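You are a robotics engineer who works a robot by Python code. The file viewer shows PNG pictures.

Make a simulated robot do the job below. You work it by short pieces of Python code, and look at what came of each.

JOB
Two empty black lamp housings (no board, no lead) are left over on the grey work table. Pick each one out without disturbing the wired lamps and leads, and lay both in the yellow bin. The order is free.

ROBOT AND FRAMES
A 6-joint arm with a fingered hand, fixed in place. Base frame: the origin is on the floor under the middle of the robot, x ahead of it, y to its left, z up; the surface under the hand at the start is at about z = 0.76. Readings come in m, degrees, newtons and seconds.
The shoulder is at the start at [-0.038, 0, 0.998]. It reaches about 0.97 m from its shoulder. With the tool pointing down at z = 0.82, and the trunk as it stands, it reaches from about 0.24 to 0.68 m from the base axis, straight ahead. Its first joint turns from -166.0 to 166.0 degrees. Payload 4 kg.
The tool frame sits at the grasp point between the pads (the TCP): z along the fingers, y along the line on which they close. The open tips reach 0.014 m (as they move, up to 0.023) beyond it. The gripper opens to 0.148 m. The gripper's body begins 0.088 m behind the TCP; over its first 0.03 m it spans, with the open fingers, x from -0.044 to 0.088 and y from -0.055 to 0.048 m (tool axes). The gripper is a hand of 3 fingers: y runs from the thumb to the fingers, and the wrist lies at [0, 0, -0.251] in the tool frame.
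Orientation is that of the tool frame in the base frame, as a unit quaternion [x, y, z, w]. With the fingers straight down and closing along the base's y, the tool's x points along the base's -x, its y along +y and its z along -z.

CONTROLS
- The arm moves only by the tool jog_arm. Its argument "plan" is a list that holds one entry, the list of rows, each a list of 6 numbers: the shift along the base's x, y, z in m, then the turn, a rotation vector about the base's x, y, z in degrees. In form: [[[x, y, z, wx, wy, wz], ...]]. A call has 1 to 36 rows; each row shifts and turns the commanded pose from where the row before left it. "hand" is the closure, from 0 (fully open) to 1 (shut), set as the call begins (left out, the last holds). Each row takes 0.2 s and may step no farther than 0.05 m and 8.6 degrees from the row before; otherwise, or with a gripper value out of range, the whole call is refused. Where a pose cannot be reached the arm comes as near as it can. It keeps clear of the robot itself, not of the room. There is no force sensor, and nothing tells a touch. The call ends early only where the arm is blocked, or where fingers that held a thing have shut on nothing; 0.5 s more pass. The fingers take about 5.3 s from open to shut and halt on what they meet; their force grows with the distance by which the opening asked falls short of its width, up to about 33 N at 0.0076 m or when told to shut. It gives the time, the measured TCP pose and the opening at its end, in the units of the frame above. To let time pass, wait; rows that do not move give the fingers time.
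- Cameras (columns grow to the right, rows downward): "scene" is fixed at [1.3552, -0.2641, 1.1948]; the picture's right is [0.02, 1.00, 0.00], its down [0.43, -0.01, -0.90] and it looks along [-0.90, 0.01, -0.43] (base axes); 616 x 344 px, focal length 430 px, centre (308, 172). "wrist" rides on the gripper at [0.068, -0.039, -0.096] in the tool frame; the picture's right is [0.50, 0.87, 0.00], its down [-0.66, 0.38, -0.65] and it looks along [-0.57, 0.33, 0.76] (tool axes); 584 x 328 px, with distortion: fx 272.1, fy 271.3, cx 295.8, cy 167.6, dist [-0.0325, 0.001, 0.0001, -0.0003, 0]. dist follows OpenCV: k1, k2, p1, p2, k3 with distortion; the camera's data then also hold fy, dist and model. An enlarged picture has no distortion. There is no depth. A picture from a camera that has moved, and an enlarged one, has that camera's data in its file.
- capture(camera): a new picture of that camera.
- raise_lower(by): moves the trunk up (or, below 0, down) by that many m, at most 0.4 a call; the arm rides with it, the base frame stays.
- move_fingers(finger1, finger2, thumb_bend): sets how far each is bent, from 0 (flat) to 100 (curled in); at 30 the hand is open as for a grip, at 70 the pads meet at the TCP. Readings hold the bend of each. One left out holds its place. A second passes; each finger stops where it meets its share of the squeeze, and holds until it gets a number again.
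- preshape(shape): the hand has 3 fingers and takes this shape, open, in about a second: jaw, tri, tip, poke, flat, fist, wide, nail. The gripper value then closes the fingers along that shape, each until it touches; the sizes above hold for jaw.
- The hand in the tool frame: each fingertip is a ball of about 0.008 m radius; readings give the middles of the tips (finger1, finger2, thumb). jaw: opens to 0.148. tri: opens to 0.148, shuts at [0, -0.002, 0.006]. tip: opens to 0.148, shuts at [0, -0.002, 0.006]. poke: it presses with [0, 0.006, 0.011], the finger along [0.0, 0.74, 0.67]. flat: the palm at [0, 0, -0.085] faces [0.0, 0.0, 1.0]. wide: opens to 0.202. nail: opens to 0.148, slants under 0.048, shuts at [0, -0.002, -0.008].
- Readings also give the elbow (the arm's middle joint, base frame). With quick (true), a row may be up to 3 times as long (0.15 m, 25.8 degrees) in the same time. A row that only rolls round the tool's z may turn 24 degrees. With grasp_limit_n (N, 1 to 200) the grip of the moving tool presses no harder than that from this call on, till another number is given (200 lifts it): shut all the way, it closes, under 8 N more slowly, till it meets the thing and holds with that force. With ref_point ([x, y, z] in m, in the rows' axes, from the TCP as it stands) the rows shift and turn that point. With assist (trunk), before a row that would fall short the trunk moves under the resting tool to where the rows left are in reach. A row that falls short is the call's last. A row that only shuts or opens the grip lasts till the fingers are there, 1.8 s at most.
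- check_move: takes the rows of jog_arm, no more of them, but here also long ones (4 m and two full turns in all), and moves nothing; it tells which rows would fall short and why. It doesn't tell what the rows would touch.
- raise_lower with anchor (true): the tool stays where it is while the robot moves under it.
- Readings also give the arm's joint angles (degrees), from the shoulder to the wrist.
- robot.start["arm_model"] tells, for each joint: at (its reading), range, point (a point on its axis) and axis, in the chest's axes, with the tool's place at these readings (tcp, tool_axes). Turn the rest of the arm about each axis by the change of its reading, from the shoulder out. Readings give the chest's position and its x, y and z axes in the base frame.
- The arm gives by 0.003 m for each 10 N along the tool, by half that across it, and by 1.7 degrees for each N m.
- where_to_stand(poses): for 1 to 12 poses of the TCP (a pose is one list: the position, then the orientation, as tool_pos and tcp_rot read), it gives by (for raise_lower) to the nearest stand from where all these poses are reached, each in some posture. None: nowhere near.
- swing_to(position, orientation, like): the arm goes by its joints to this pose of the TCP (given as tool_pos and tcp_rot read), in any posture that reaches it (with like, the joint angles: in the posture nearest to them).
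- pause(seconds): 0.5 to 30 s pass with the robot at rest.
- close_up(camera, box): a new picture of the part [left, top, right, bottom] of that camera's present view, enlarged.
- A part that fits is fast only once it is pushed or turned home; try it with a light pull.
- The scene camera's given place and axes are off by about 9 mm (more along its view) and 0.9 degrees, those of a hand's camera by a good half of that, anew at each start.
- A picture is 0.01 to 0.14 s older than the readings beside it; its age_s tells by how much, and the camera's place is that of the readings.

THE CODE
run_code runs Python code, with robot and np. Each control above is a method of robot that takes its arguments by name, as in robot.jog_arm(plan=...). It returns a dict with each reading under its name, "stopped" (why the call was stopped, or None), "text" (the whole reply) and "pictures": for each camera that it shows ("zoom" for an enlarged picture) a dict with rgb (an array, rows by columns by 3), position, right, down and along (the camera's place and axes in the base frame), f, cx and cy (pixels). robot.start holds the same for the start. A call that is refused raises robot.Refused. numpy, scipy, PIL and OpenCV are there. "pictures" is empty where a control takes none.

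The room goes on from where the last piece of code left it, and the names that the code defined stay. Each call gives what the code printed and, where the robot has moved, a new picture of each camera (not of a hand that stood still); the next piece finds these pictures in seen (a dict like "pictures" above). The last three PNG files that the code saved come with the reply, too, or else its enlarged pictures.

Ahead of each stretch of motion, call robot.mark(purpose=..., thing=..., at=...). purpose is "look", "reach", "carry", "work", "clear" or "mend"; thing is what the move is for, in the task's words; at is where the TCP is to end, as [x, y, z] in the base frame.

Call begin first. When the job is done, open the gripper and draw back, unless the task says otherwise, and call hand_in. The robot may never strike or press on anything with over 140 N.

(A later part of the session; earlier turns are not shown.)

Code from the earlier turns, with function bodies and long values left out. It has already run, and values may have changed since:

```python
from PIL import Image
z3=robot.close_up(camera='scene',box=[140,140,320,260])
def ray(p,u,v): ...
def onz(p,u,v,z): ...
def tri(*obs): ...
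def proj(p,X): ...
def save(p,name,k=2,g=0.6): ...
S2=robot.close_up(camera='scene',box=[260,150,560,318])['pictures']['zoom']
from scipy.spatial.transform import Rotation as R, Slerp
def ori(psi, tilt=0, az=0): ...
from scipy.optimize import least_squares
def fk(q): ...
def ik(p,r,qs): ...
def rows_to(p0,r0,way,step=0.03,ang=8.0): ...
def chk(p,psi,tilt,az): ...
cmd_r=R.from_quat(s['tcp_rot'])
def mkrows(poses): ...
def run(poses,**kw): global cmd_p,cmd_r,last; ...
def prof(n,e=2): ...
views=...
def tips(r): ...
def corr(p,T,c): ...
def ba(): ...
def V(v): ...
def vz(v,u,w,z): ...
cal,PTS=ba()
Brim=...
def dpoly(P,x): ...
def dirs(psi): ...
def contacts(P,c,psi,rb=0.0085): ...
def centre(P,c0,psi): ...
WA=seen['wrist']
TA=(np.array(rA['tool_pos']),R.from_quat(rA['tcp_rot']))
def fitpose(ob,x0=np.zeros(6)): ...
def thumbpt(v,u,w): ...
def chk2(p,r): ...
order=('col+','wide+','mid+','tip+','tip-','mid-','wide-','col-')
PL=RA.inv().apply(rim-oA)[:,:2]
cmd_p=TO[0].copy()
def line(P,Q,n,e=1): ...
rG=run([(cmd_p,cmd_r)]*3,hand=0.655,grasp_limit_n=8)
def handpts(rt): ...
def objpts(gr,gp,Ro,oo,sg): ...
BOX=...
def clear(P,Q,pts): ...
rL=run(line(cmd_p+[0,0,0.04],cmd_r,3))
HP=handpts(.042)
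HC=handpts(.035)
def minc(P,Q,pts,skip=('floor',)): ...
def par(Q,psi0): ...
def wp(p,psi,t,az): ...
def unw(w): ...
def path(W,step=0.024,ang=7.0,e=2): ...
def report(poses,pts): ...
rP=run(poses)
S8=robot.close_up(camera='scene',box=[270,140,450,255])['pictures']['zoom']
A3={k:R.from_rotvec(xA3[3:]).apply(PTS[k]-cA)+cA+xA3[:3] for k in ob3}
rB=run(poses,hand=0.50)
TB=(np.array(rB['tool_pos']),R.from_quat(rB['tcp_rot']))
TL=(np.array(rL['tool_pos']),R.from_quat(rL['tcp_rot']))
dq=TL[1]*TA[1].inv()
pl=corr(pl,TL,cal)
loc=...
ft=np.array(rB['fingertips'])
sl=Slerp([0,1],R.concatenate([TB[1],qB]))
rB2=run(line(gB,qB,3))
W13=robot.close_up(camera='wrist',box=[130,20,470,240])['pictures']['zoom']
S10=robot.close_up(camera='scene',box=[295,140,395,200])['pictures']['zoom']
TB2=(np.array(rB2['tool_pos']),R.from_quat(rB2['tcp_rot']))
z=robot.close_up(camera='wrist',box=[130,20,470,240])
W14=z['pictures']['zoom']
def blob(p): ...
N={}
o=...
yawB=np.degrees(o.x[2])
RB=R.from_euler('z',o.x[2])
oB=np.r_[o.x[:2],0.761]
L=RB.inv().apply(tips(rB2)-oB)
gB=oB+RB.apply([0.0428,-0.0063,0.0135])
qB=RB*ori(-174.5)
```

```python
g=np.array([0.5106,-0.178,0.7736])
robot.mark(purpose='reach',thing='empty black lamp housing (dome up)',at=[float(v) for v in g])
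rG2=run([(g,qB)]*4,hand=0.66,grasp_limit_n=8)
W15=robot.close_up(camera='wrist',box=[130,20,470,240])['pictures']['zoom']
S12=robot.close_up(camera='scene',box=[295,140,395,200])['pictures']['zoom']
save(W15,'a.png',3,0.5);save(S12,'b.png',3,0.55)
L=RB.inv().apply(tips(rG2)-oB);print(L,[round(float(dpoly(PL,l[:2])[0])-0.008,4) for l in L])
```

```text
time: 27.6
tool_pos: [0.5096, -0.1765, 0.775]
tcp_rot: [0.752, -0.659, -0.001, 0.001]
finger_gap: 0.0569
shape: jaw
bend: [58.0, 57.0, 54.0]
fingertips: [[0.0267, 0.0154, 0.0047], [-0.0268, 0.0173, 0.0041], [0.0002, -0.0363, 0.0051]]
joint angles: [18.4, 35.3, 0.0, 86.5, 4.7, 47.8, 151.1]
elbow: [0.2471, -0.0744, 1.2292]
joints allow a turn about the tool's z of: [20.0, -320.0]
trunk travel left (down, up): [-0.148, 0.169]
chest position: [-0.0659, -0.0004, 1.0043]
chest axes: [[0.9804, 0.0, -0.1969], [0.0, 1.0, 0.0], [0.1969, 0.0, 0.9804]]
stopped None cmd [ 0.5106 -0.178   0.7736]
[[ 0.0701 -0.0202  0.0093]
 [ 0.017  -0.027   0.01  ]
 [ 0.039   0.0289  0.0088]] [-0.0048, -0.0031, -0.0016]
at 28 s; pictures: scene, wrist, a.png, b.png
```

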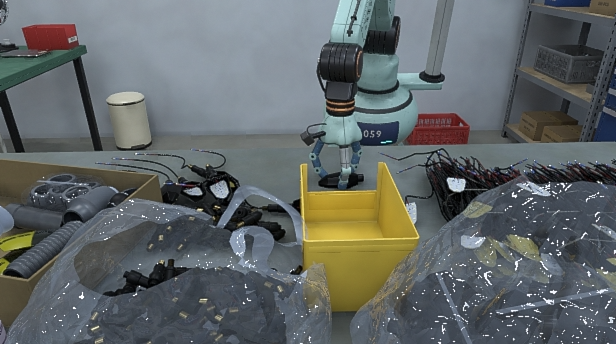

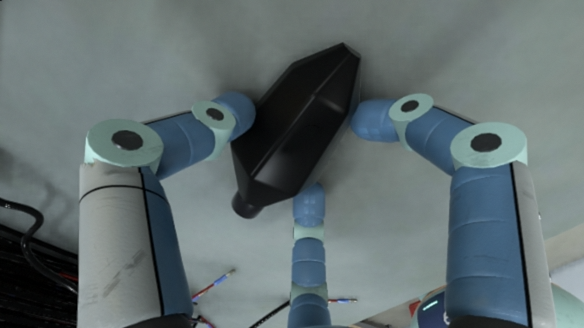

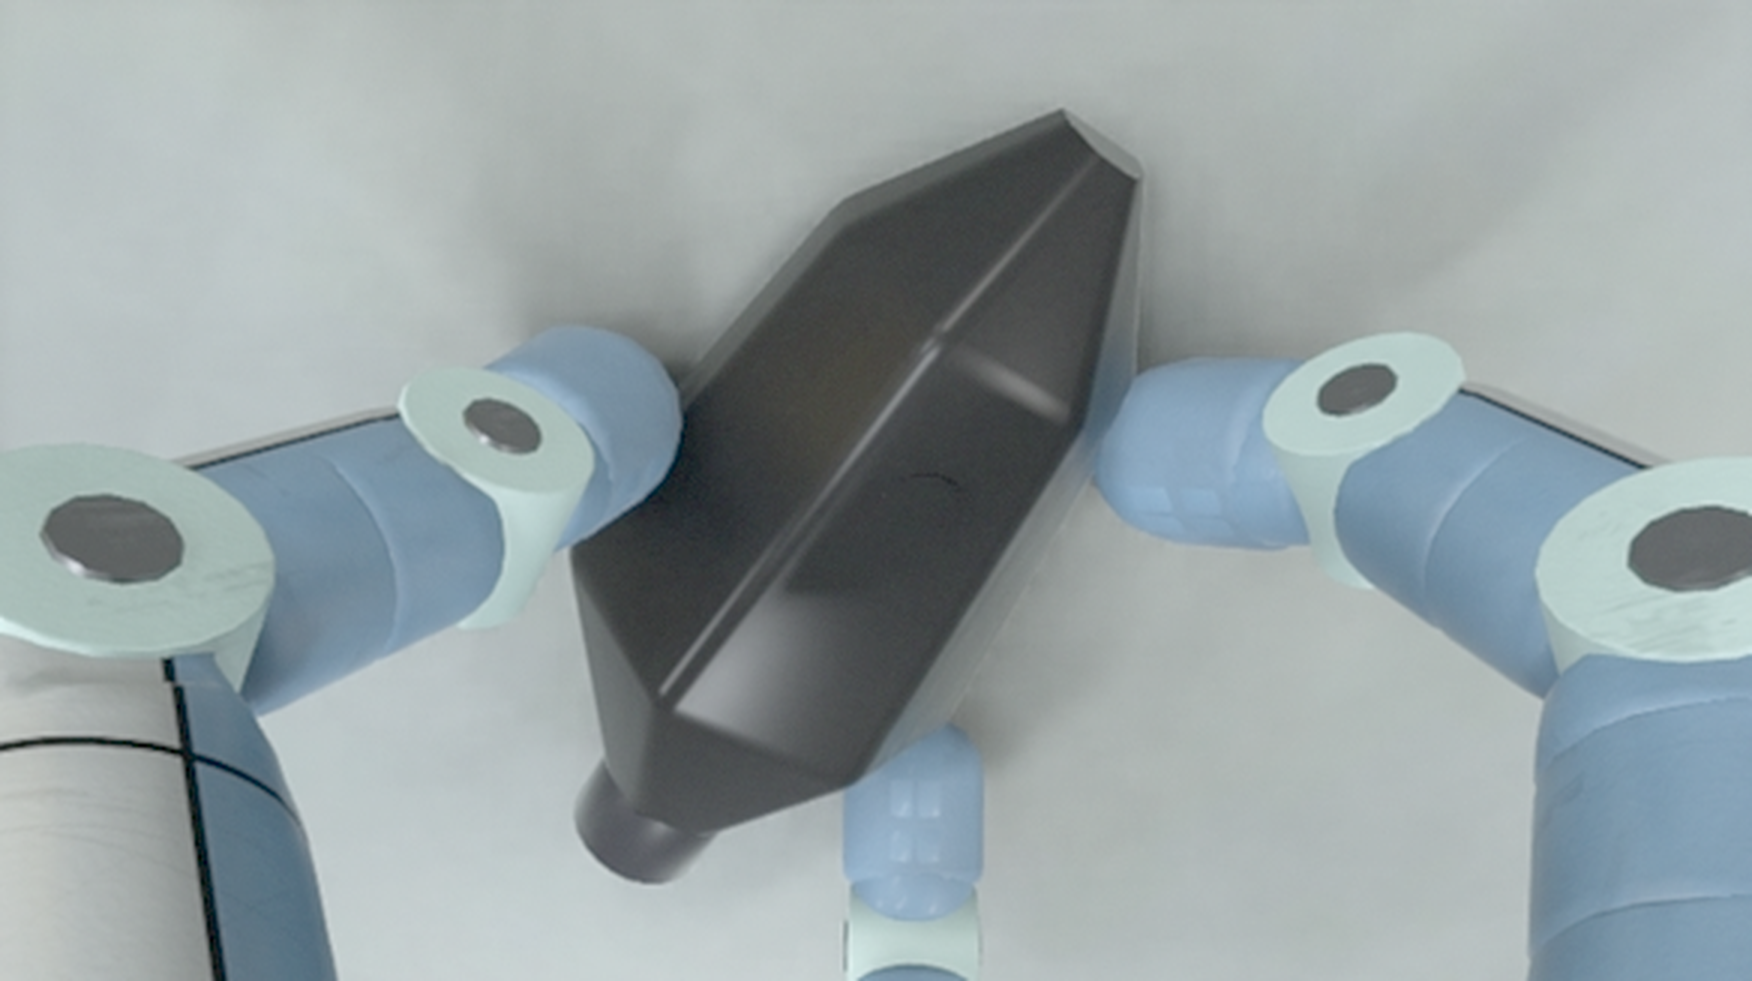

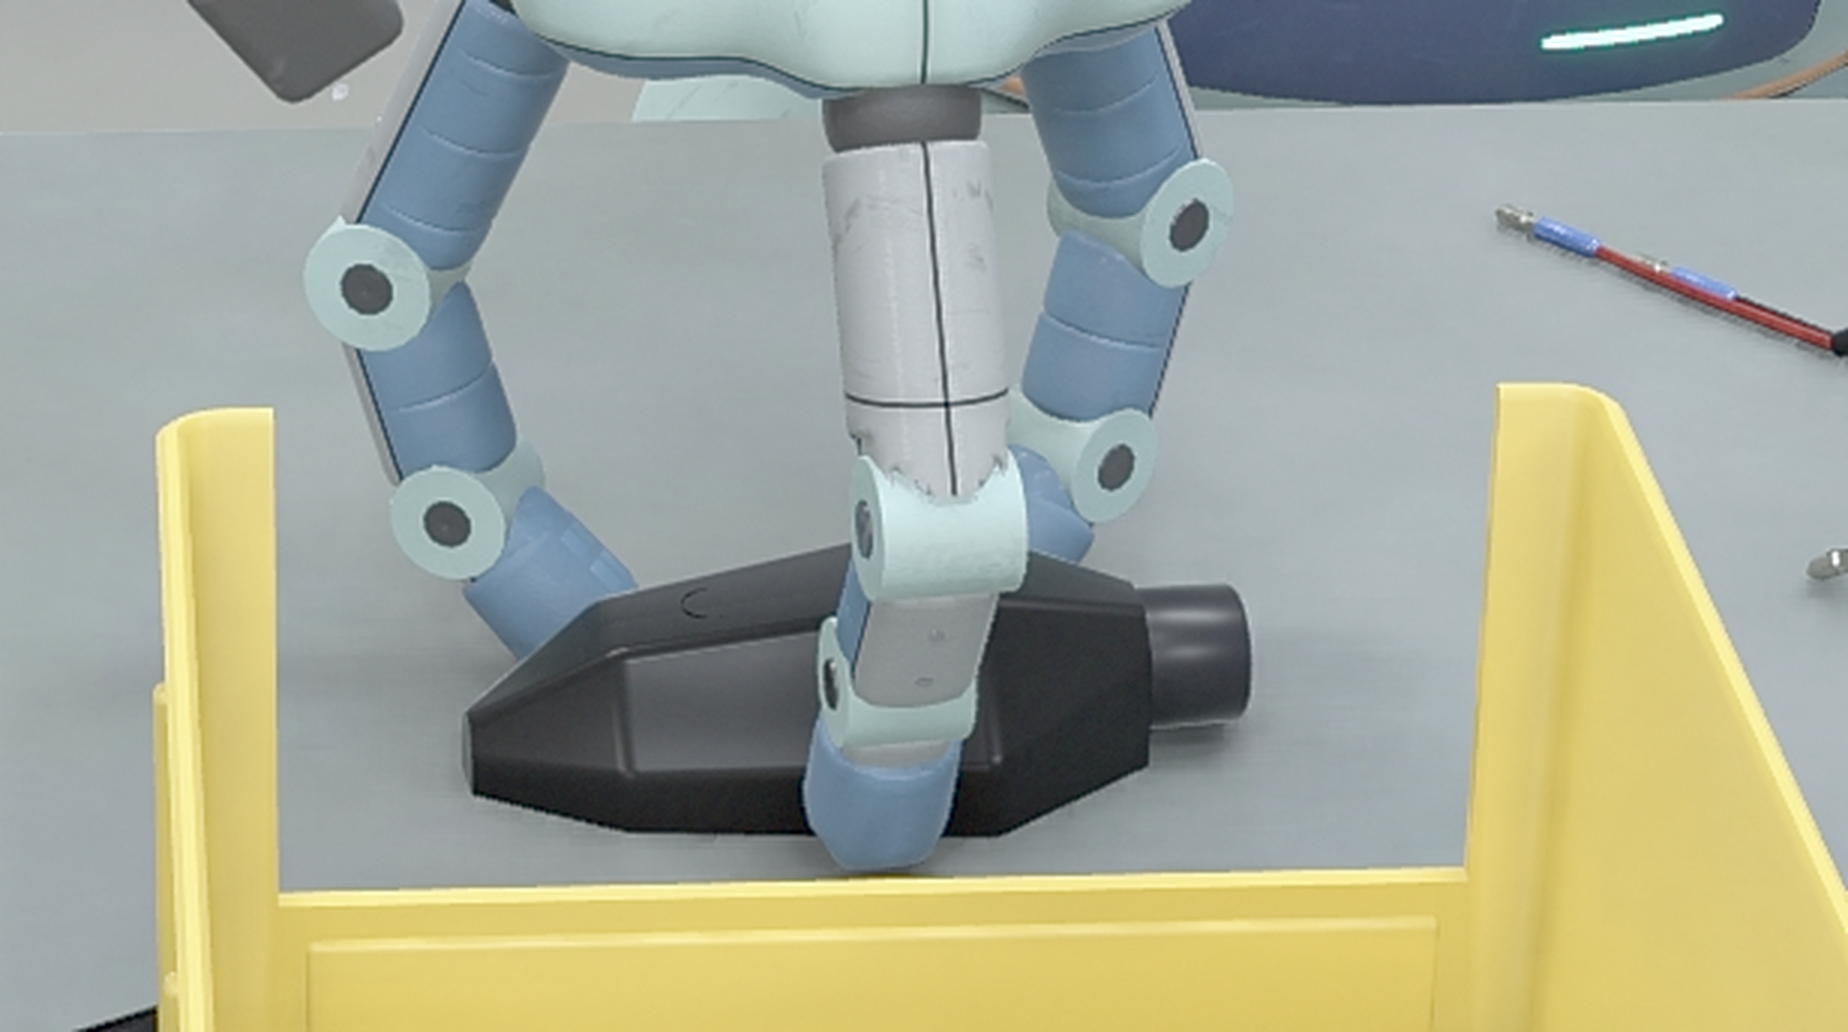

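```python
robot.mark(purpose='carry',thing='empty black lamp housing (dome up)',at=[0.778,-0.182,0.797])
rL2=run(line(cmd_p+[0,0,0.022],cmd_r,3))
W16=robot.close_up(camera='wrist',box=[130,20,470,240])['pictures']['zoom']
S13=robot.close_up(camera='scene',box=[295,140,395,200])['pictures']['zoom']
save(W16,'a.png',3,0.5);save(S13,'b.png',3,0.55)
```

```text
time: 28.6
tool_pos: [0.5095, -0.1765, 0.7966]
tcp_rot: [0.752, -0.659, -0.002, 0.001]
finger_gap: 0.0554
shape: jaw
bend: [59.0, 57.0, 54.0]
fingertips: [[0.0251, 0.0146, 0.005], [-0.0282, 0.0166, 0.004], [0.0002, -0.0363, 0.0051]]
joint angles: [18.5, 33.2, 0.0, 86.1, 4.7, 50.1, 151.2]
elbow: [0.2409, -0.0729, 1.2382]
joints allow a turn about the tool's z of: [20.0, -320.0]
trunk travel left (down, up): [-0.148, 0.169]
chest position: [-0.0658, -0.0004, 1.0043]
chest axes: [[0.9804, 0.0, -0.1969], [0.0, 1.0, 0.0], [0.1969, 0.0, 0.9804]]
stopped None cmd [ 0.5106 -0.178   0.7956]
at 29 s; pictures: scene, wrist, a.png, b.png
```

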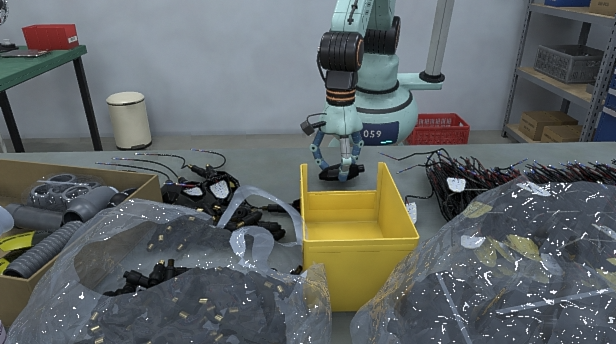

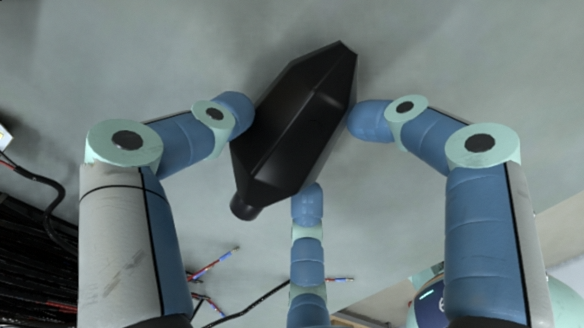

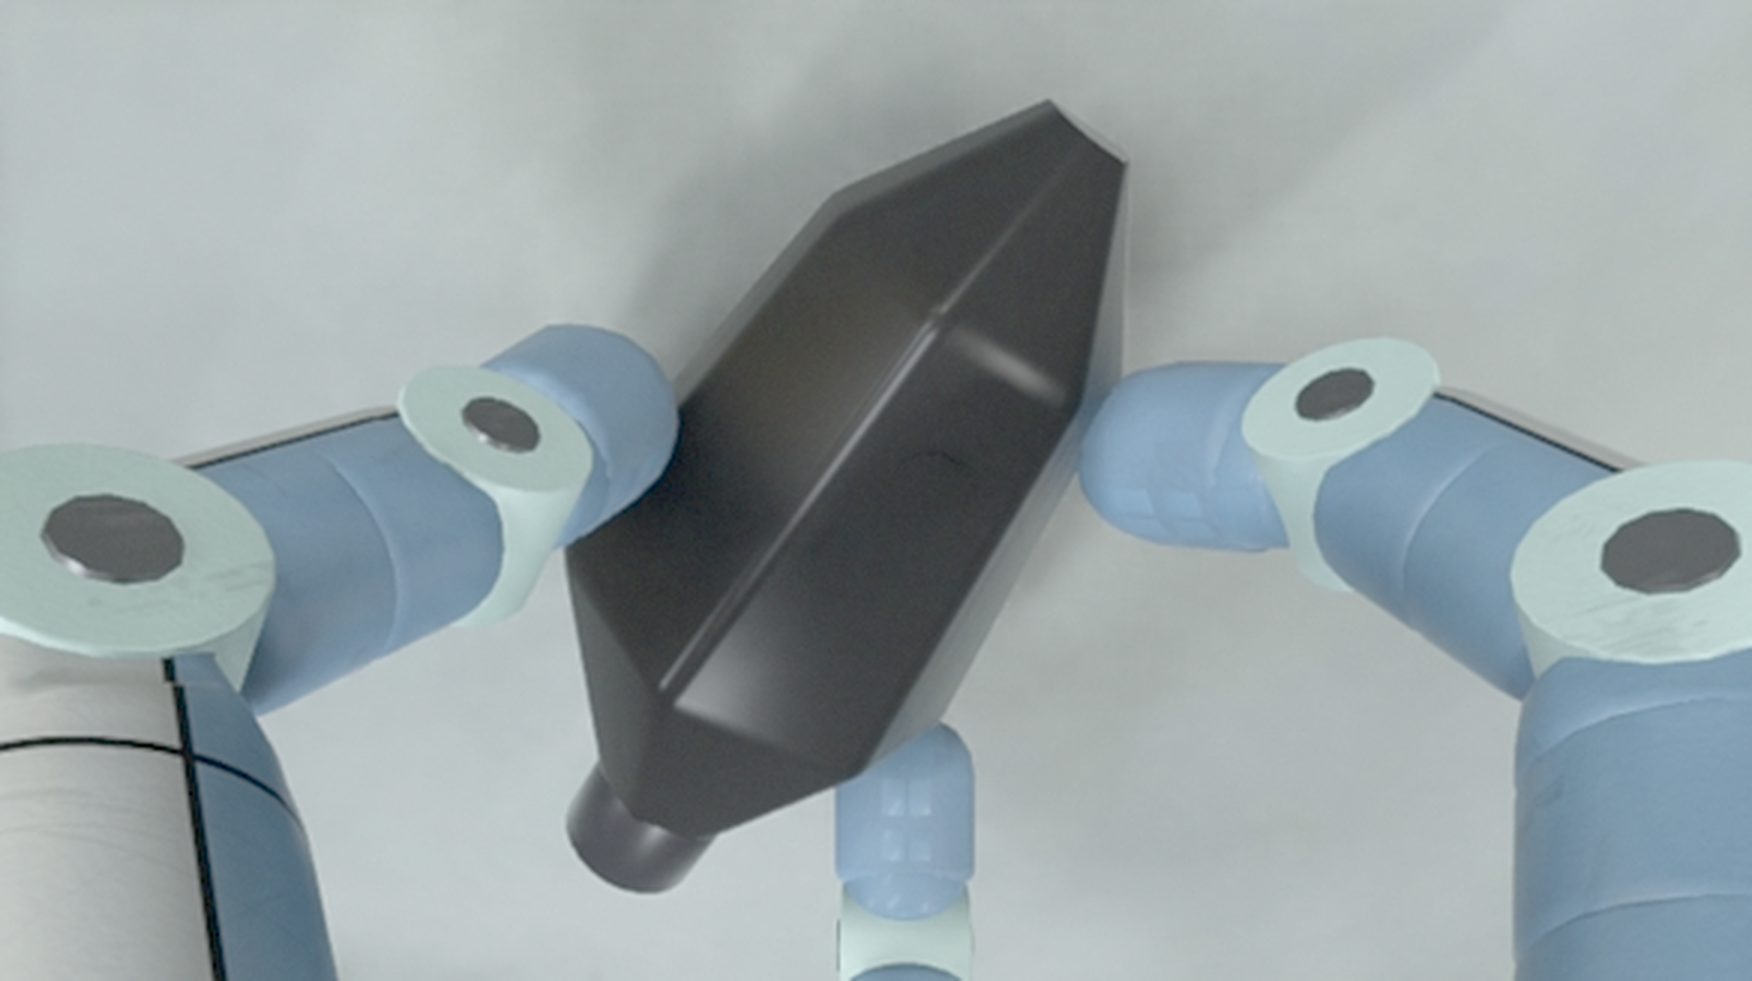

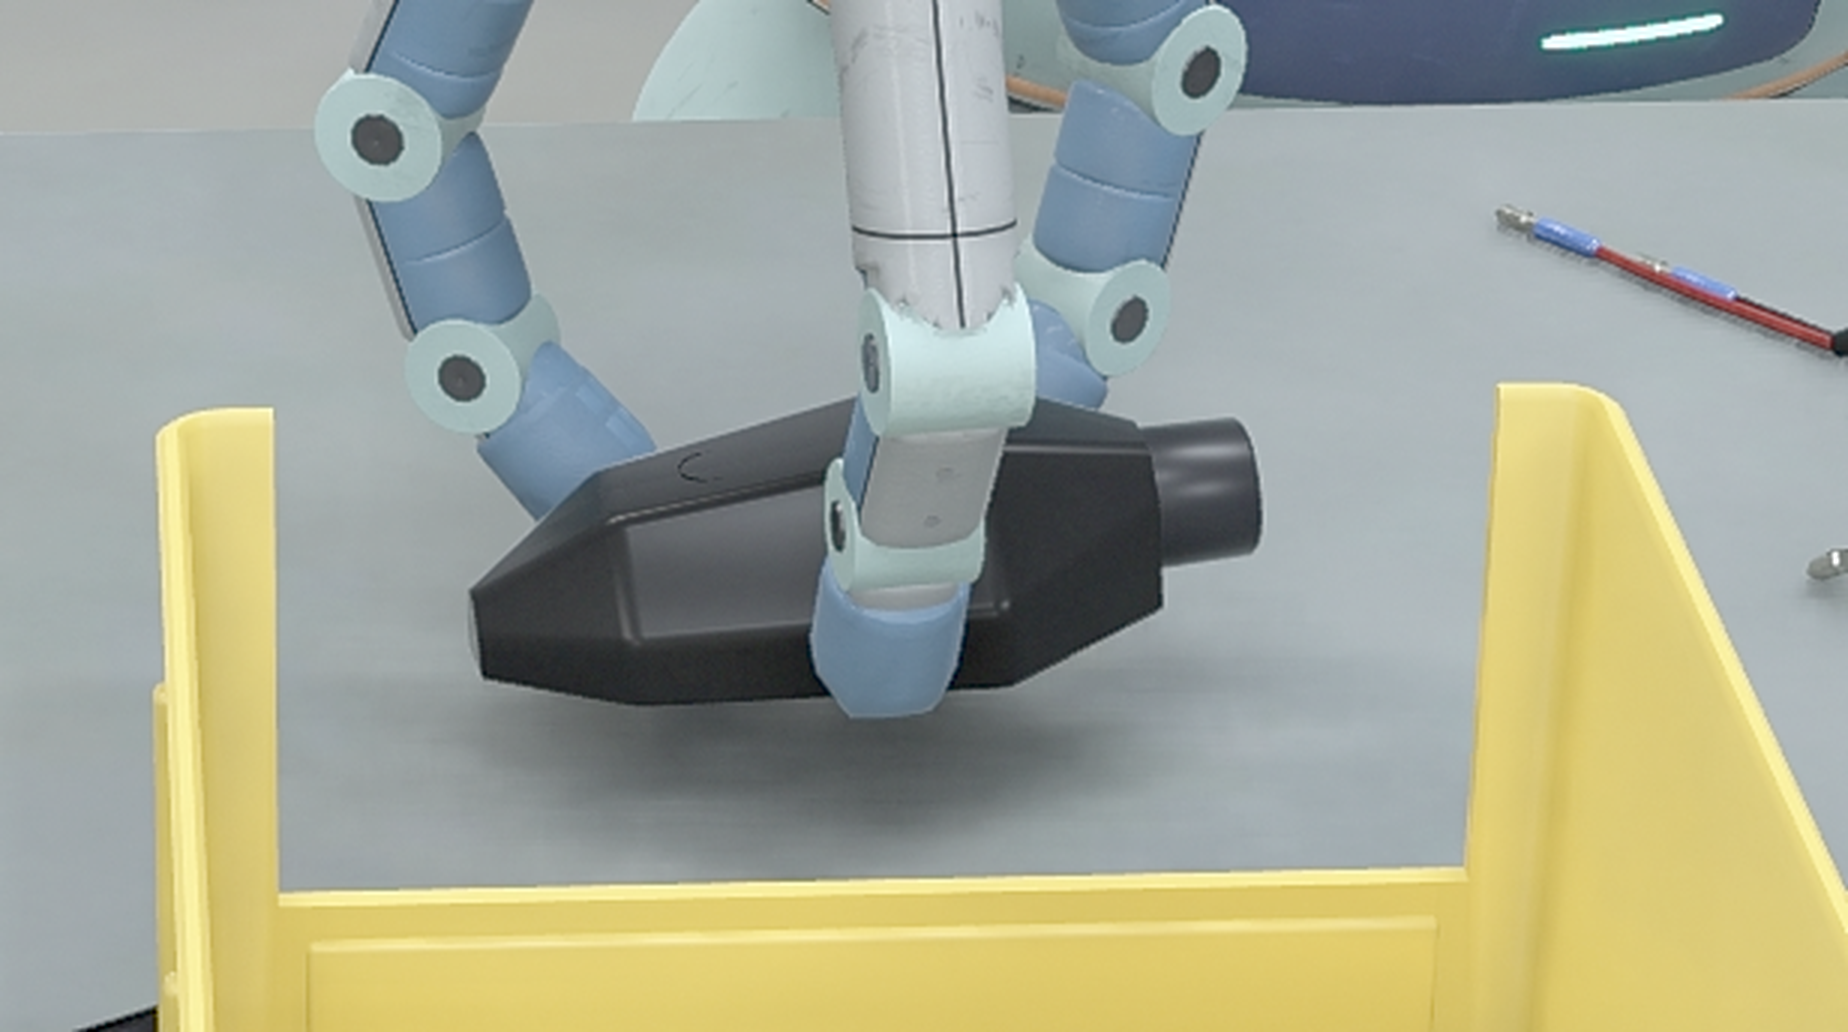

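```python
r=robot.pause(seconds=1.5);print(r['text'])
W17=robot.close_up(camera='wrist',box=[130,20,470,240])['pictures']['zoom']
S14=robot.close_up(camera='scene',box=[295,140,395,200])['pictures']['zoom']
save(W17,'a.png',3,0.5);save(S14,'b.png',3,0.55)
```

```text
time: 30.1
tool_pos: [0.5095, -0.1765, 0.7964]
tcp_rot: [0.752, -0.659, -0.002, 0.001]
finger_gap: 0.0557
shape: jaw
bend: [59.0, 57.0, 54.0]
fingertips: [[0.0265, 0.0153, 0.0037], [-0.028, 0.0159, 0.0055], [0.0004, -0.0373, 0.0067]]
joint angles: [18.5, 33.3, 0.0, 86.1, 4.7, 50.2, 151.2]
elbow: [0.2398, -0.0747, 1.2419]
trunk travel left (down, up): [-0.148, 0.169]
chest position: [-0.0658, -0.0004, 1.0043]
chest axes: [[0.9804, 0.0, -0.1969], [0.0, 1.0, 0.0], [0.1969, 0.0, 0.9804]]
at 30 s; pictures: scene, wrist, a.png, b.png
```

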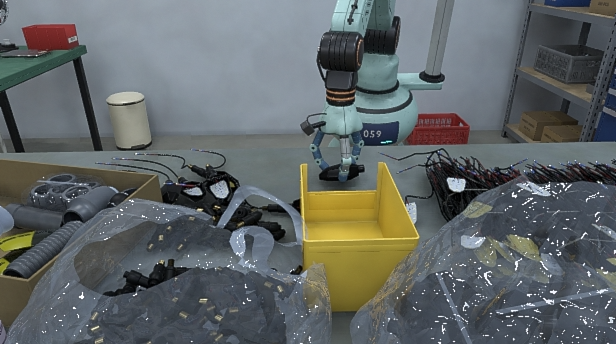

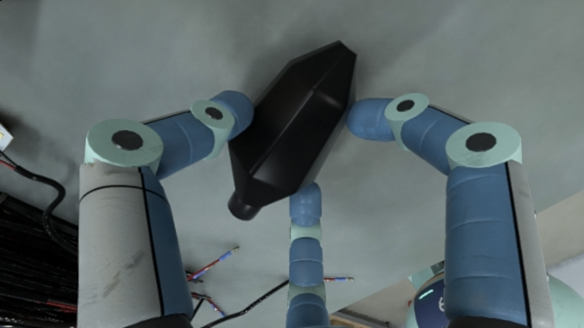

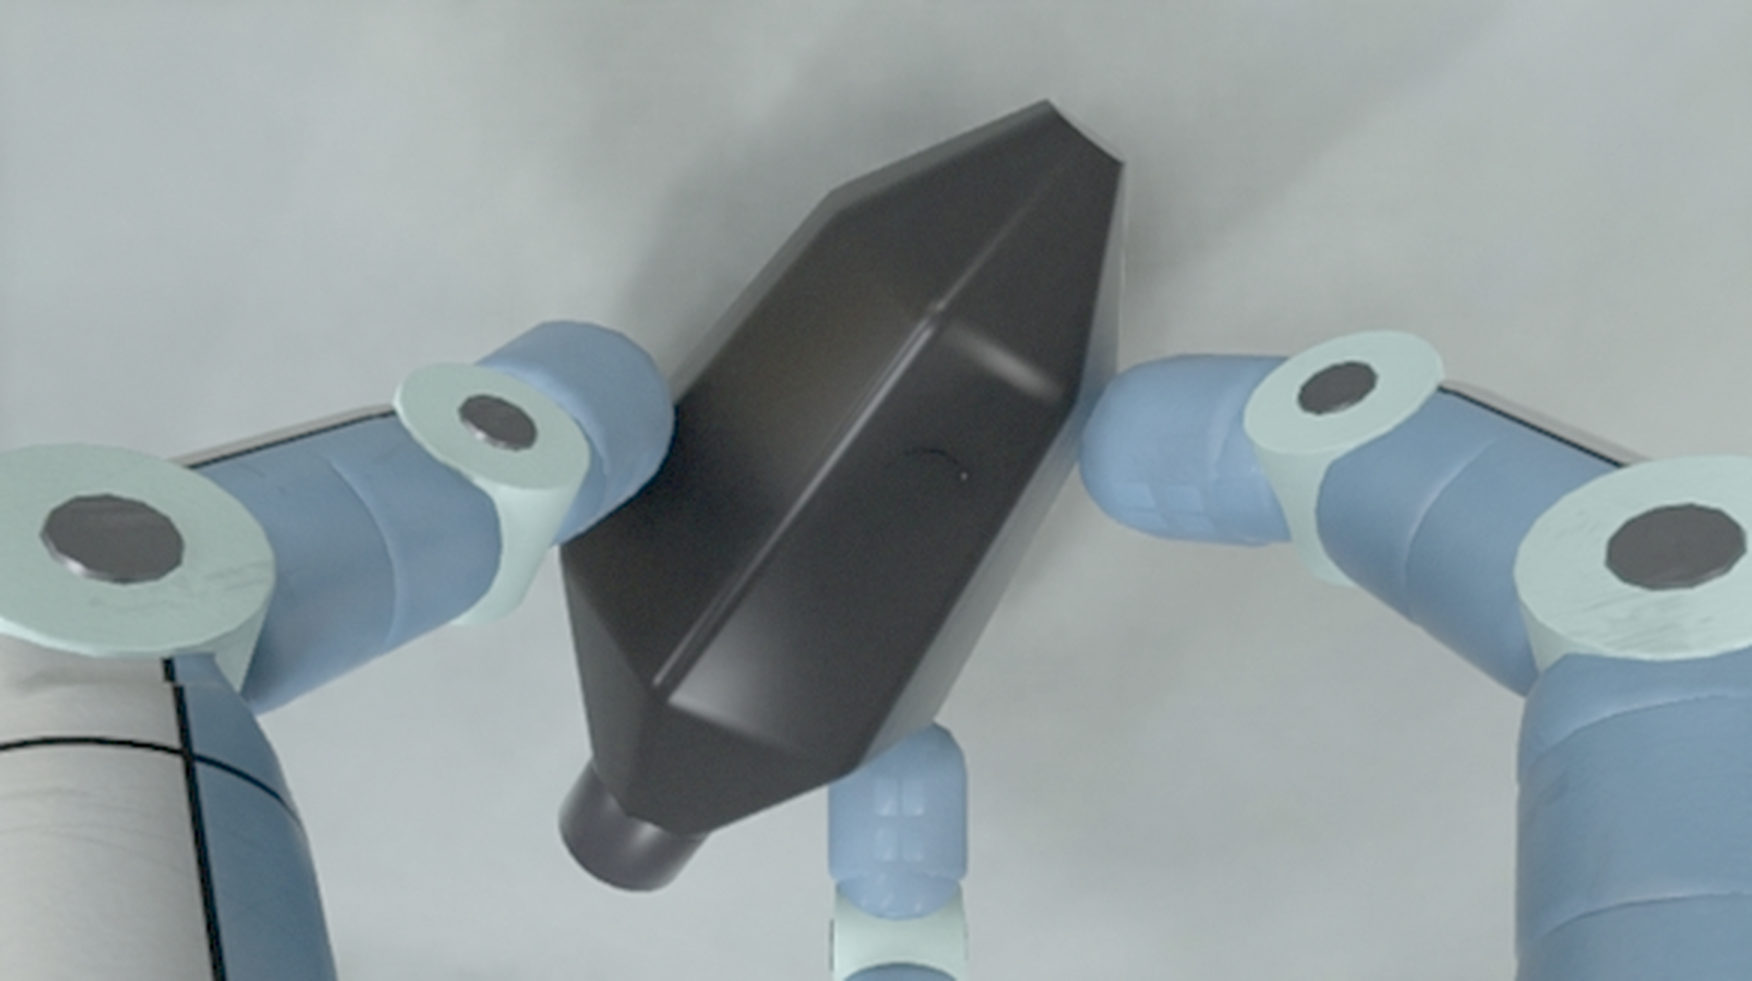

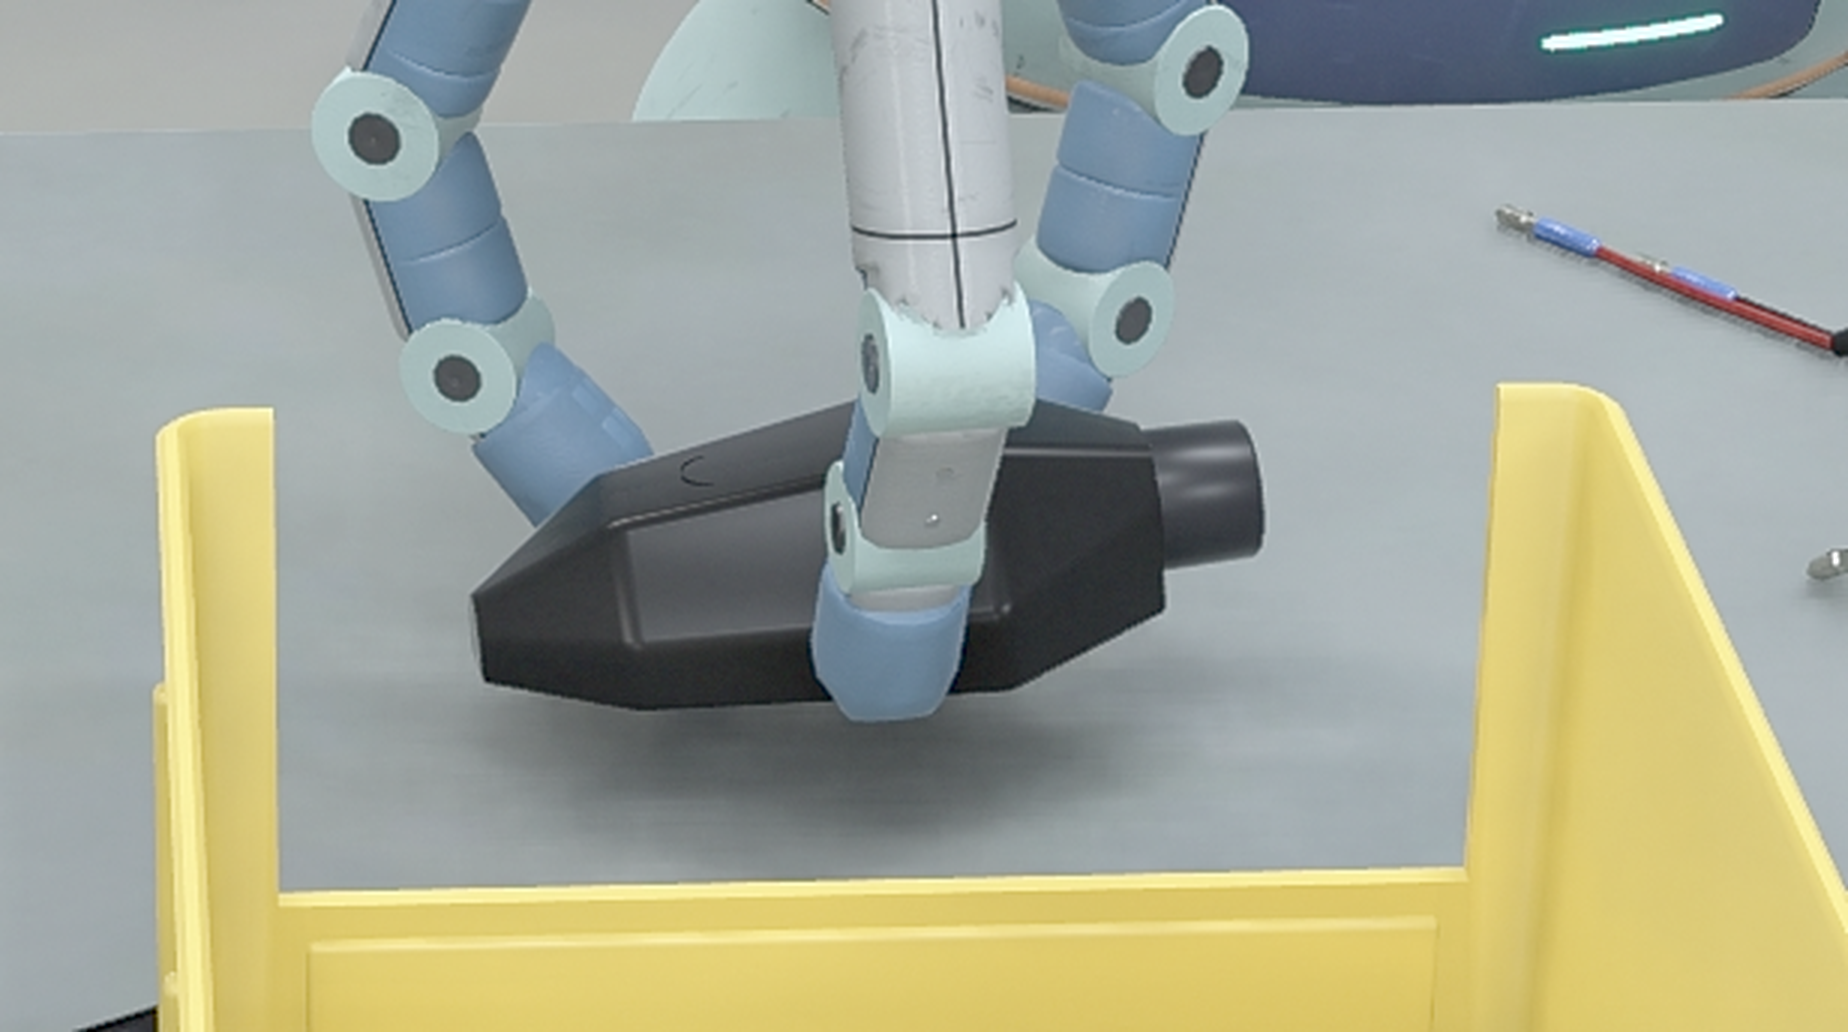

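```python
TL2=(np.array(r['tool_pos']),R.from_quat(r['tcp_rot']))
views.update({'W17':(W17,TL2,3),'S14':(S14,None,3)})
M={'top+col':((.0232,.0114,.0258),[('W17',660,695)]),'top-col':((.0232,-.0114,.0258),[('W17',852,770)]),'top+tip':((.0688,.0072,.0205),[('W17',934,314),('S14',610,527)]),'top-tip':((.0688,-.0072,.0205),[('W17',1072,402),('S14',600,475)]),
'rim+mid':((.0688,.0174,0),[('W17',830,192),('S14',642,709)]),'rim+wide':((.0232,.0253,0),[('S14',1014,688)]),'rim+tip':((.0868,.0041,0),[('W17',1046,100),('S14',486,681)]),'rim+col':((0,.0093,0),[('S14',1165,608)])}
def f(x):
    res=[]
    for k,(l,obl) in M.items():
        X=R.from_rotvec(x[3:]).apply(l)+x[:3]
        for v,u,w in obl:
            o_,d=ray(V(v),u/3,w/3);res.extend(np.cross(X-o_,d)*1000)
    return res
o=least_squares(f,[.515,-.135,.783,0,0,-1.5]);Ro=R.from_rotvec(o.x[3:]);print(o.x[:3],Ro.as_euler('ZYX',degrees=True),np.abs(o.fun).max())
OP2=objpts(TL2[1],TL2[0],Ro,o.x[:3],-1)
PA3=np.array([A3['A '+k][:2] for k in order])
BOX['floor'][1][2]=0.763
res=[]
for psi in range(-250,-230,2):
    for az in range(-25,1,5):
        best=None
        for y in np.arange(-0.195,-0.172,0.001):
            P=np.array([.776,y,.798]);Q=ori(psi,29,az);m=minc(P,Q,HP+OP2)
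            if best is None or m[0]>best[0][0]:
                X=P+Q.apply([p[1] for p in OP2])
                best=(m,psi,az,round(float(y),3),clear(P,Q,HP)['floor'],clear(P,Q,OP2)['floor'],round(float(min(dpoly(PA3,x[:2])[0] for x in X)),4))
        res.append(best)
res.sort(key=lambda b:-b[0][0])
for b in res[:10]:print(b,ik(np.array([.776,b[3],.798]),ori(b[1],29,b[2]),np.array([15,60,0,35,15,40,130]))[0].round(0))
```

```text
[ 0.5135 -0.136   0.7829] [-83.963    4.3378   0.9678] 0.9224889223866245
((0.0098, 'wall-', 'f1'), -242, -25, -0.184, (0.0005, 'f2'), (0.0057, 'obj'), 0.014) [ 11.  63.   0.  30.  -7.  48. 145.]
((0.0092, 'wall+', 'palm'), -244, -25, -0.184, (0.0006, 'f2'), (0.0064, 'obj'), 0.015) [ 11.  63.   0.  30.  -7.  48. 147.]
((0.0091, 'wall+', 'obj'), -242, -20, -0.182, (0.0008, 'f2'), (0.0074, 'obj'), 0.0129) [ 12.  62.   0.  33.  -3.  46. 143.]
((0.0087, 'wall+', 'obj'), -244, -20, -0.182, (0.001, 'f2'), (0.0082, 'obj'), 0.0139) [ 12.  62.   0.  33.  -3.  46. 145.]
((0.0087, 'wall-', 'f1'), -240, -25, -0.185, (0.0005, 'f2'), (0.005, 'obj'), 0.0134) [ 11.  63.   0.  30.  -7.  48. 143.]
((0.0086, 'wall-', 'f1'), -246, -25, -0.185, (0.0008, 'f2'), (0.0071, 'obj'), 0.0164) [ 11.  63.   0.  30.  -7.  48. 149.]
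((0.0085, 'wall-', 'f1'), -240, -20, -0.183, (0.0007, 'f2'), (0.0067, 'obj'), 0.0124) [ 12.  62.   0.  32.  -3.  46. 141.]
((0.0079, 'wall+', 'f2'), -246, -20, -0.183, (0.0012, 'f2'), (0.0089, 'obj'), 0.0153) [ 12.  62.   0.  32.  -3.  46. 147.]
((0.0079, 'wall+', 'obj'), -240, -15, -0.181, (0.0011, 'f2'), (0.0085, 'obj'), 0.0113) [ 12.  61.   0.  34.   1.  45. 138.]
((0.0076, 'wall-', 'f1'), -248, -25, -0.186, (0.0009, 'f2'), (0.0078, 'obj'), 0.0179) [ 11.  63.   0.  30.  -7.  48. 151.]
at 30 s; pictures: none, as the robot has not moved
```

```python
W=[wp(cmd_p,*par(cmd_r,-262)),wp([.53,-.178,.865],-258,2,-20),wp([.60,-.179,.922],-251,11,-20),wp([.69,-.1815,.925],-244,21,-20),wp([.755,-.183,.875],-243,27.5,-20),wp([.776,-.1835,.798],-243,29,-20)]
poses=path(W);report(poses,HC+OP2)
m=min(minc(P+[0,.001,0],Q,HC+OP2)[0] for P,Q in poses);print(m)
if m>0.0065 and robot.check_move(plan=[mkrows(poses)])['text'].startswith('every row'):
    robot.mark(purpose='carry',thing='empty black lamp housing (dome up)',at=[0.776,-0.1835,0.798])
    rP2=run(poses)
    S15=robot.close_up(camera='scene',box=[270,140,450,255])['pictures']['zoom'];save(S15,'a.png',2,0.8)
```

```text
[ 0.5112 -0.178   0.804 ] (0.0942, 'front', 'th') [ 19.  33.   0.  86.   5.  51. 151.] 0.0
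[ 0.5138 -0.178   0.8203] (0.0959, 'front', 'th') [ 19.  31.   0.  85.   5.  52. 150.] 0.0
[ 0.5203 -0.178   0.8429] (0.0927, 'post+', 'th') [ 19.  30.   0.  84.   4.  55. 149.] 0.0
[ 0.5288 -0.178   0.8626] (0.0877, 'post+', 'th') [ 18.  29.   0.  81.   4.  57. 148.] 0.0
[ 0.5405 -0.1781  0.8812] (0.0848, 'post+', 'th') [ 18.  29.   0.  79.   4.  58. 147.] 0.0
[ 0.5578 -0.1783  0.8999] (0.0825, 'post+', 'th') [ 18.  29.   0.  76.   4.  59. 146.] 0.0
[ 0.5781 -0.1786  0.9147] (0.0728, 'post+', 'th') [ 17.  29.   0.  72.   3.  59. 145.] 0.0
[ 0.5989 -0.179   0.9219] (0.0608, 'post+', 'obj') [ 17.  30.   0.  69.   3.  59. 144.] 0.0
[ 0.6206 -0.1795  0.9232] (0.047, 'post+', 'obj') [ 16.  32.   0.  66.   2.  57. 143.] 0.0
[ 0.6446 -0.1802  0.9242] (0.0362, 'post+', 'obj') [ 15.  35.   0.  62.   2.  56. 142.] 0.0
[ 0.6687 -0.1809  0.9248] (0.0242, 'post+', 'obj') [ 15.  37.   0.  57.   1.  56. 141.] 0.0
[ 0.6906 -0.1815  0.925 ] (0.0177, 'post+', 'obj') [ 14.  40.   0.  53.   0.  55. 140.] 0.0
[ 0.7118 -0.182   0.9185] (0.0161, 'wall+', 'obj') [ 14.  43.   0.  48.  -0.  54. 141.] 0.0
[ 0.7324 -0.1825  0.9033] (0.0102, 'wall+', 'obj') [ 13.  47.   0.  44.  -1.  53. 141.] 0.0
[ 0.749  -0.1829  0.8846] (0.0092, 'post+', 'f2') [ 13.  51.   0.  40.  -2.  51. 142.] 0.0
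[ 0.7592 -0.1831  0.8666] (0.0099, 'wall+', 'obj') [ 12.  54.   0.  38.  -2.  50. 142.] 0.0
[ 0.7675 -0.1833  0.8463] (0.0101, 'wall+', 'obj') [ 12.  57.   0.  35.  -2.  49. 143.] 0.0
[ 0.7736 -0.1834  0.8233] (0.0103, 'wall+', 'obj') [ 12.  60.   0.  33.  -3.  48. 143.] 0.0
[ 0.7757 -0.1835  0.8066] (0.0104, 'wall-', 'f1') [ 12.  61.   0.  32.  -3.  47. 143.] 0.0
[ 0.776  -0.1835  0.798 ] (0.0042, 'floor', 'f2') [ 12.  62.   0.  32.  -3.  46. 144.] 0.0
20 0.025547086976397963 3.4792944955110325
every row is in reach
fingertips at the last pose, as now bent (base frame): [[0.775, -0.213, 0.799], [0.755, -0.167, 0.779], [0.808, -0.166, 0.805]]
0.0085
time: 34.6
tool_pos: [0.7752, -0.1827, 0.7983]
tcp_rot: [0.826, -0.505, 0.245, -0.05]
finger_gap: 0.0554
shape: jaw
bend: [58.0, 57.0, 54.0]
fingertips: [[0.0272, 0.0144, 0.0052], [-0.028, 0.0159, 0.0055], [0.0004, -0.0373, 0.0067]]
joint angles: [11.7, 61.9, 0.0, 32.1, -3.1, 46.1, 143.5]
elbow: [0.3272, -0.0705, 1.07]
joints allow a turn about the tool's z of: [30.0, -310.0]
trunk travel left (down, up): [-0.148, 0.169]
chest position: [-0.0658, -0.0004, 1.0043]
chest axes: [[0.9804, 0.0, -0.1969], [0.0, 1.0, 0.0], [0.1969, 0.0, 0.9804]]
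stopped None cmd [ 0.776  -0.1835  0.798 ]
at 35 s; pictures: scene, wrist, a.png
```

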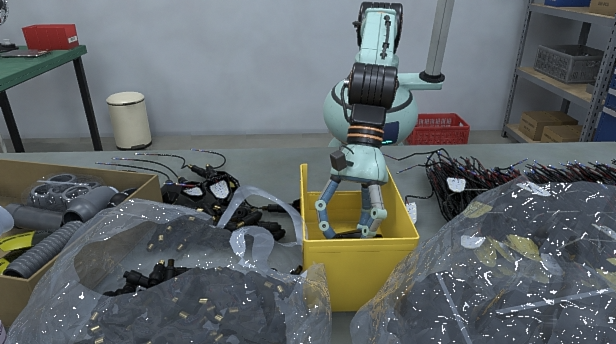

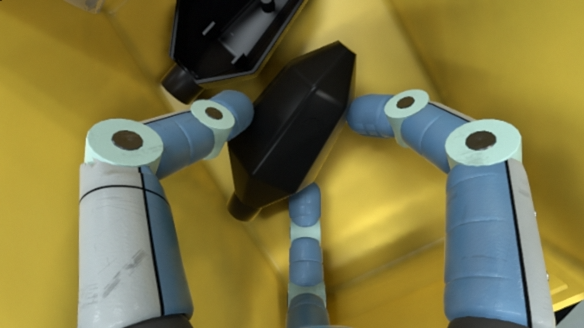

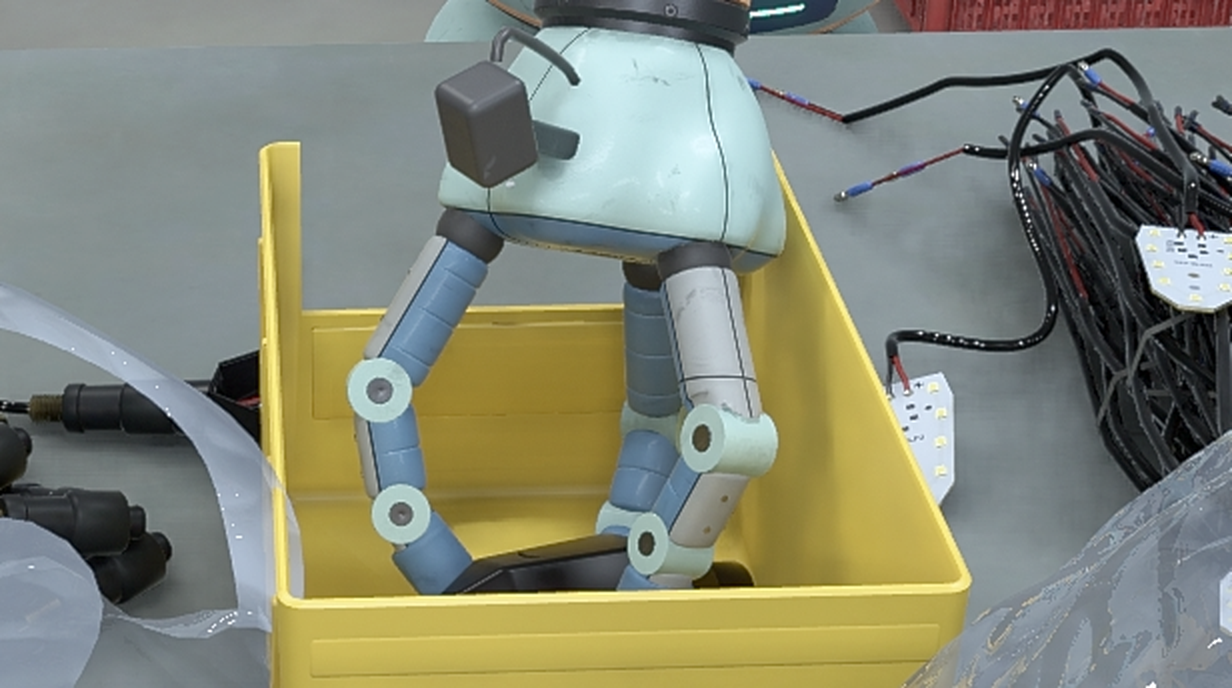

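```python
robot.mark(purpose='clear',thing='empty black lamp housing (dome up)',at=[0.776,-0.1835,0.796])
P=cmd_p+[0,0,-0.002]
rR2=run([(P,cmd_r)]*3,hand=0.555)
```

```text
time: 35.7
tool_pos: [0.7755, -0.1826, 0.7955]
tcp_rot: [0.826, -0.505, 0.245, -0.05]
finger_gap: 0.0651
shape: jaw
bend: [53.0, 53.0, 52.0]
fingertips: [[0.0356, 0.0193, 0.0059], [-0.034, 0.0193, 0.0058], [0.0002, -0.0413, 0.0058]]
joint angles: [11.7, 62.1, 0.0, 32.0, -3.1, 46.0, 143.6]
elbow: [0.3251, -0.072, 1.07]
joints allow a turn about the tool's z of: [30.0, -310.0]
trunk travel left (down, up): [-0.148, 0.169]
chest position: [-0.0658, -0.0004, 1.0043]
chest axes: [[0.9804, 0.0, -0.1969], [0.0, 1.0, 0.0], [0.1969, 0.0, 0.9804]]
stopped None cmd [ 0.776  -0.1835  0.796 ]
at 36 s; pictures: scene, wrist
```

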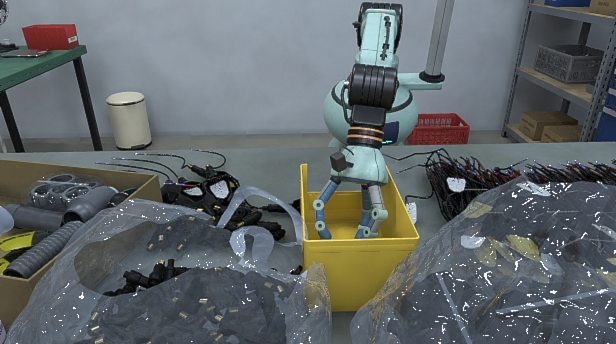

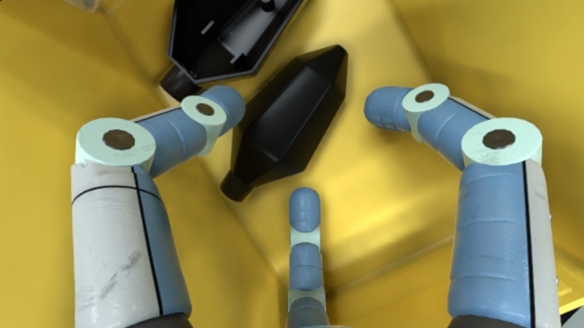

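```python
W=[wp(cmd_p,-243,29,-20),wp([.768,-.1833,.86],-243,29,-20),wp([.755,-.183,.935],-243,29,-20)]
p1=path(W,step=0.03,e=1)
print([minc(P+[0,.001,0],Q,handpts(.041)) for P,Q in p1])
endp=np.array([.715,-.183,1.0])
c=robot.check_move(plan=[mkrows(p1+[(endp,p1[-1][1])])])['text'];print(c)
if c.startswith('every row'):
    robot.mark(purpose='clear',thing='yellow bin',at=[float(v) for v in endp])
    run(p1)
    rE=run(line(endp,cmd_r,9),hand=0.0)
    E1=robot.close_up(camera='scene',box=[140,140,320,260])['pictures']['zoom']
    E2=robot.close_up(camera='scene',box=[260,150,560,318])['pictures']['zoom']
    Image.fromarray(np.vstack([np.hstack([z3['pictures']['zoom']['rgb'],S2['rgb']]),np.hstack([E1['rgb'],E2['rgb']])])).save('a.png')
```

```text
[(0.0095, 'wall-', 'f1'), (0.0097, 'wall-', 'f1'), (0.0101, 'wall+', 'f2'), (0.0163, 'wall+', 'f2'), (0.0334, 'wall+', 'f2'), (0.0415, 'wall+', 'f2')]
every row is in reach
fingertips at the last pose, as now bent (base frame): [[0.715, -0.223, 1.001], [0.689, -0.164, 0.976], [0.751, -0.164, 1.009]]
time: 37.4
tool_pos: [0.7554, -0.1822, 0.936]
tcp_rot: [0.826, -0.504, 0.247, -0.049]
finger_gap: 0.0654
shape: jaw
bend: [52.0, 52.0, 52.0]
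fingertips: [[0.0342, 0.0204, 0.005], [-0.035, 0.0216, 0.0052], [0.0002, -0.0413, 0.0058]]
joint angles: [12.5, 49.6, 0.0, 34.5, -2.1, 56.0, 142.0]
elbow: [0.3016, -0.068, 1.1471]
joints allow a turn about the tool's z of: [30.0, -310.0]
trunk travel left (down, up): [-0.148, 0.169]
chest position: [-0.0658, -0.0005, 1.0043]
chest axes: [[0.9804, 0.0, -0.197], [0.0, 1.0, 0.0001], [0.197, -0.0001, 0.9804]]
stopped None cmd [ 0.755 -0.183  0.935]
time: 39.7
tool_pos: [0.715, -0.1817, 1.0]
tcp_rot: [0.826, -0.505, 0.246, -0.049]
finger_gap: 0.1476
shape: jaw
bend: [30.0, 30.0, 30.0]
fingertips: [[0.0712, 0.0411, 0.0054], [-0.0713, 0.0398, 0.0059], [0.0004, -0.0817, 0.0059]]
joint angles: [13.5, 37.3, 0.0, 47.8, -1.3, 55.0, 140.7]
elbow: [0.2635, -0.0578, 1.2176]
joints allow a turn about the tool's z of: [30.0, -310.0]
trunk travel left (down, up): [-0.148, 0.169]
chest position: [-0.0658, -0.0004, 1.0043]
chest axes: [[0.9804, 0.0, -0.197], [0.0, 1.0, 0.0], [0.197, 0.0, 0.9804]]
stopped None cmd [ 0.715 -0.183  1.   ]
at 40 s; pictures: scene, wrist, a.png
```

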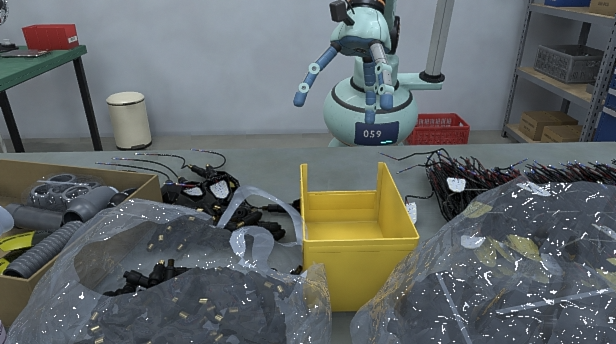

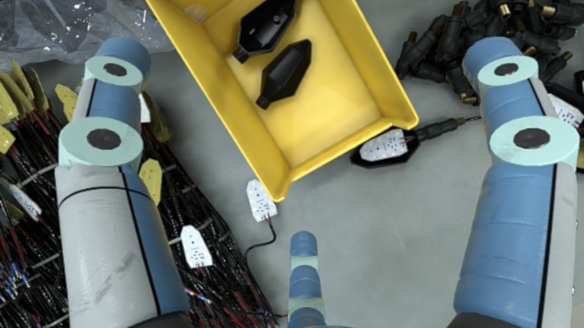

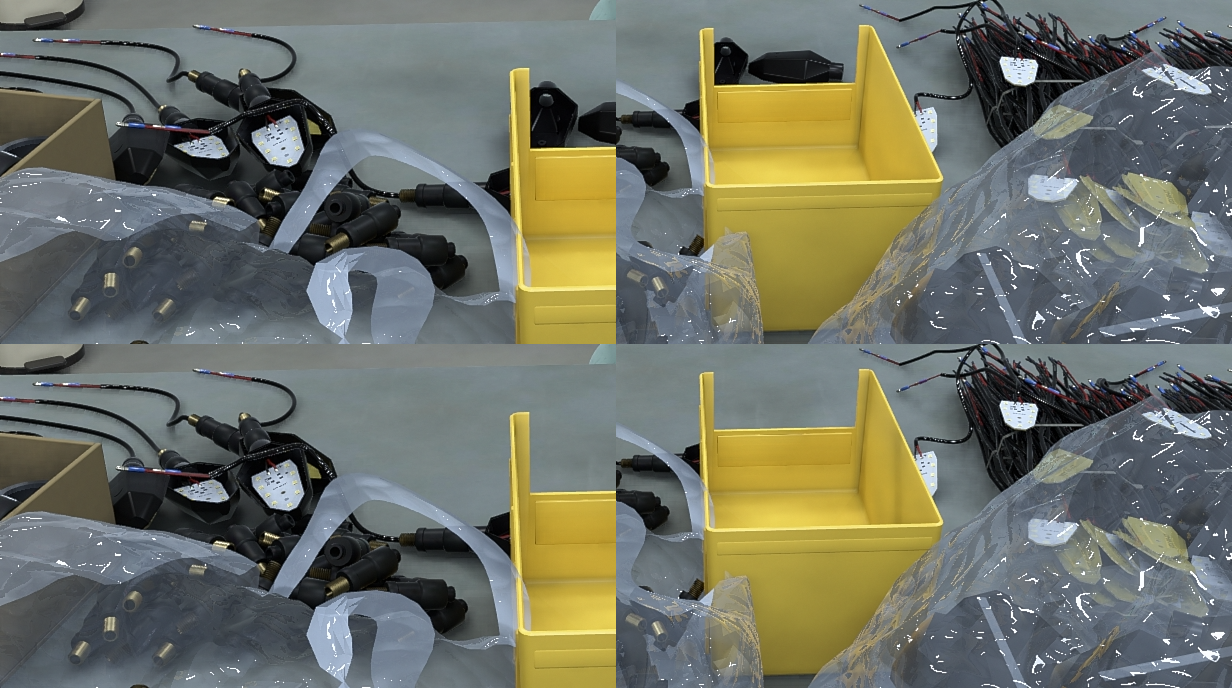

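Request:
hand_in()

```text
Handed in.
```

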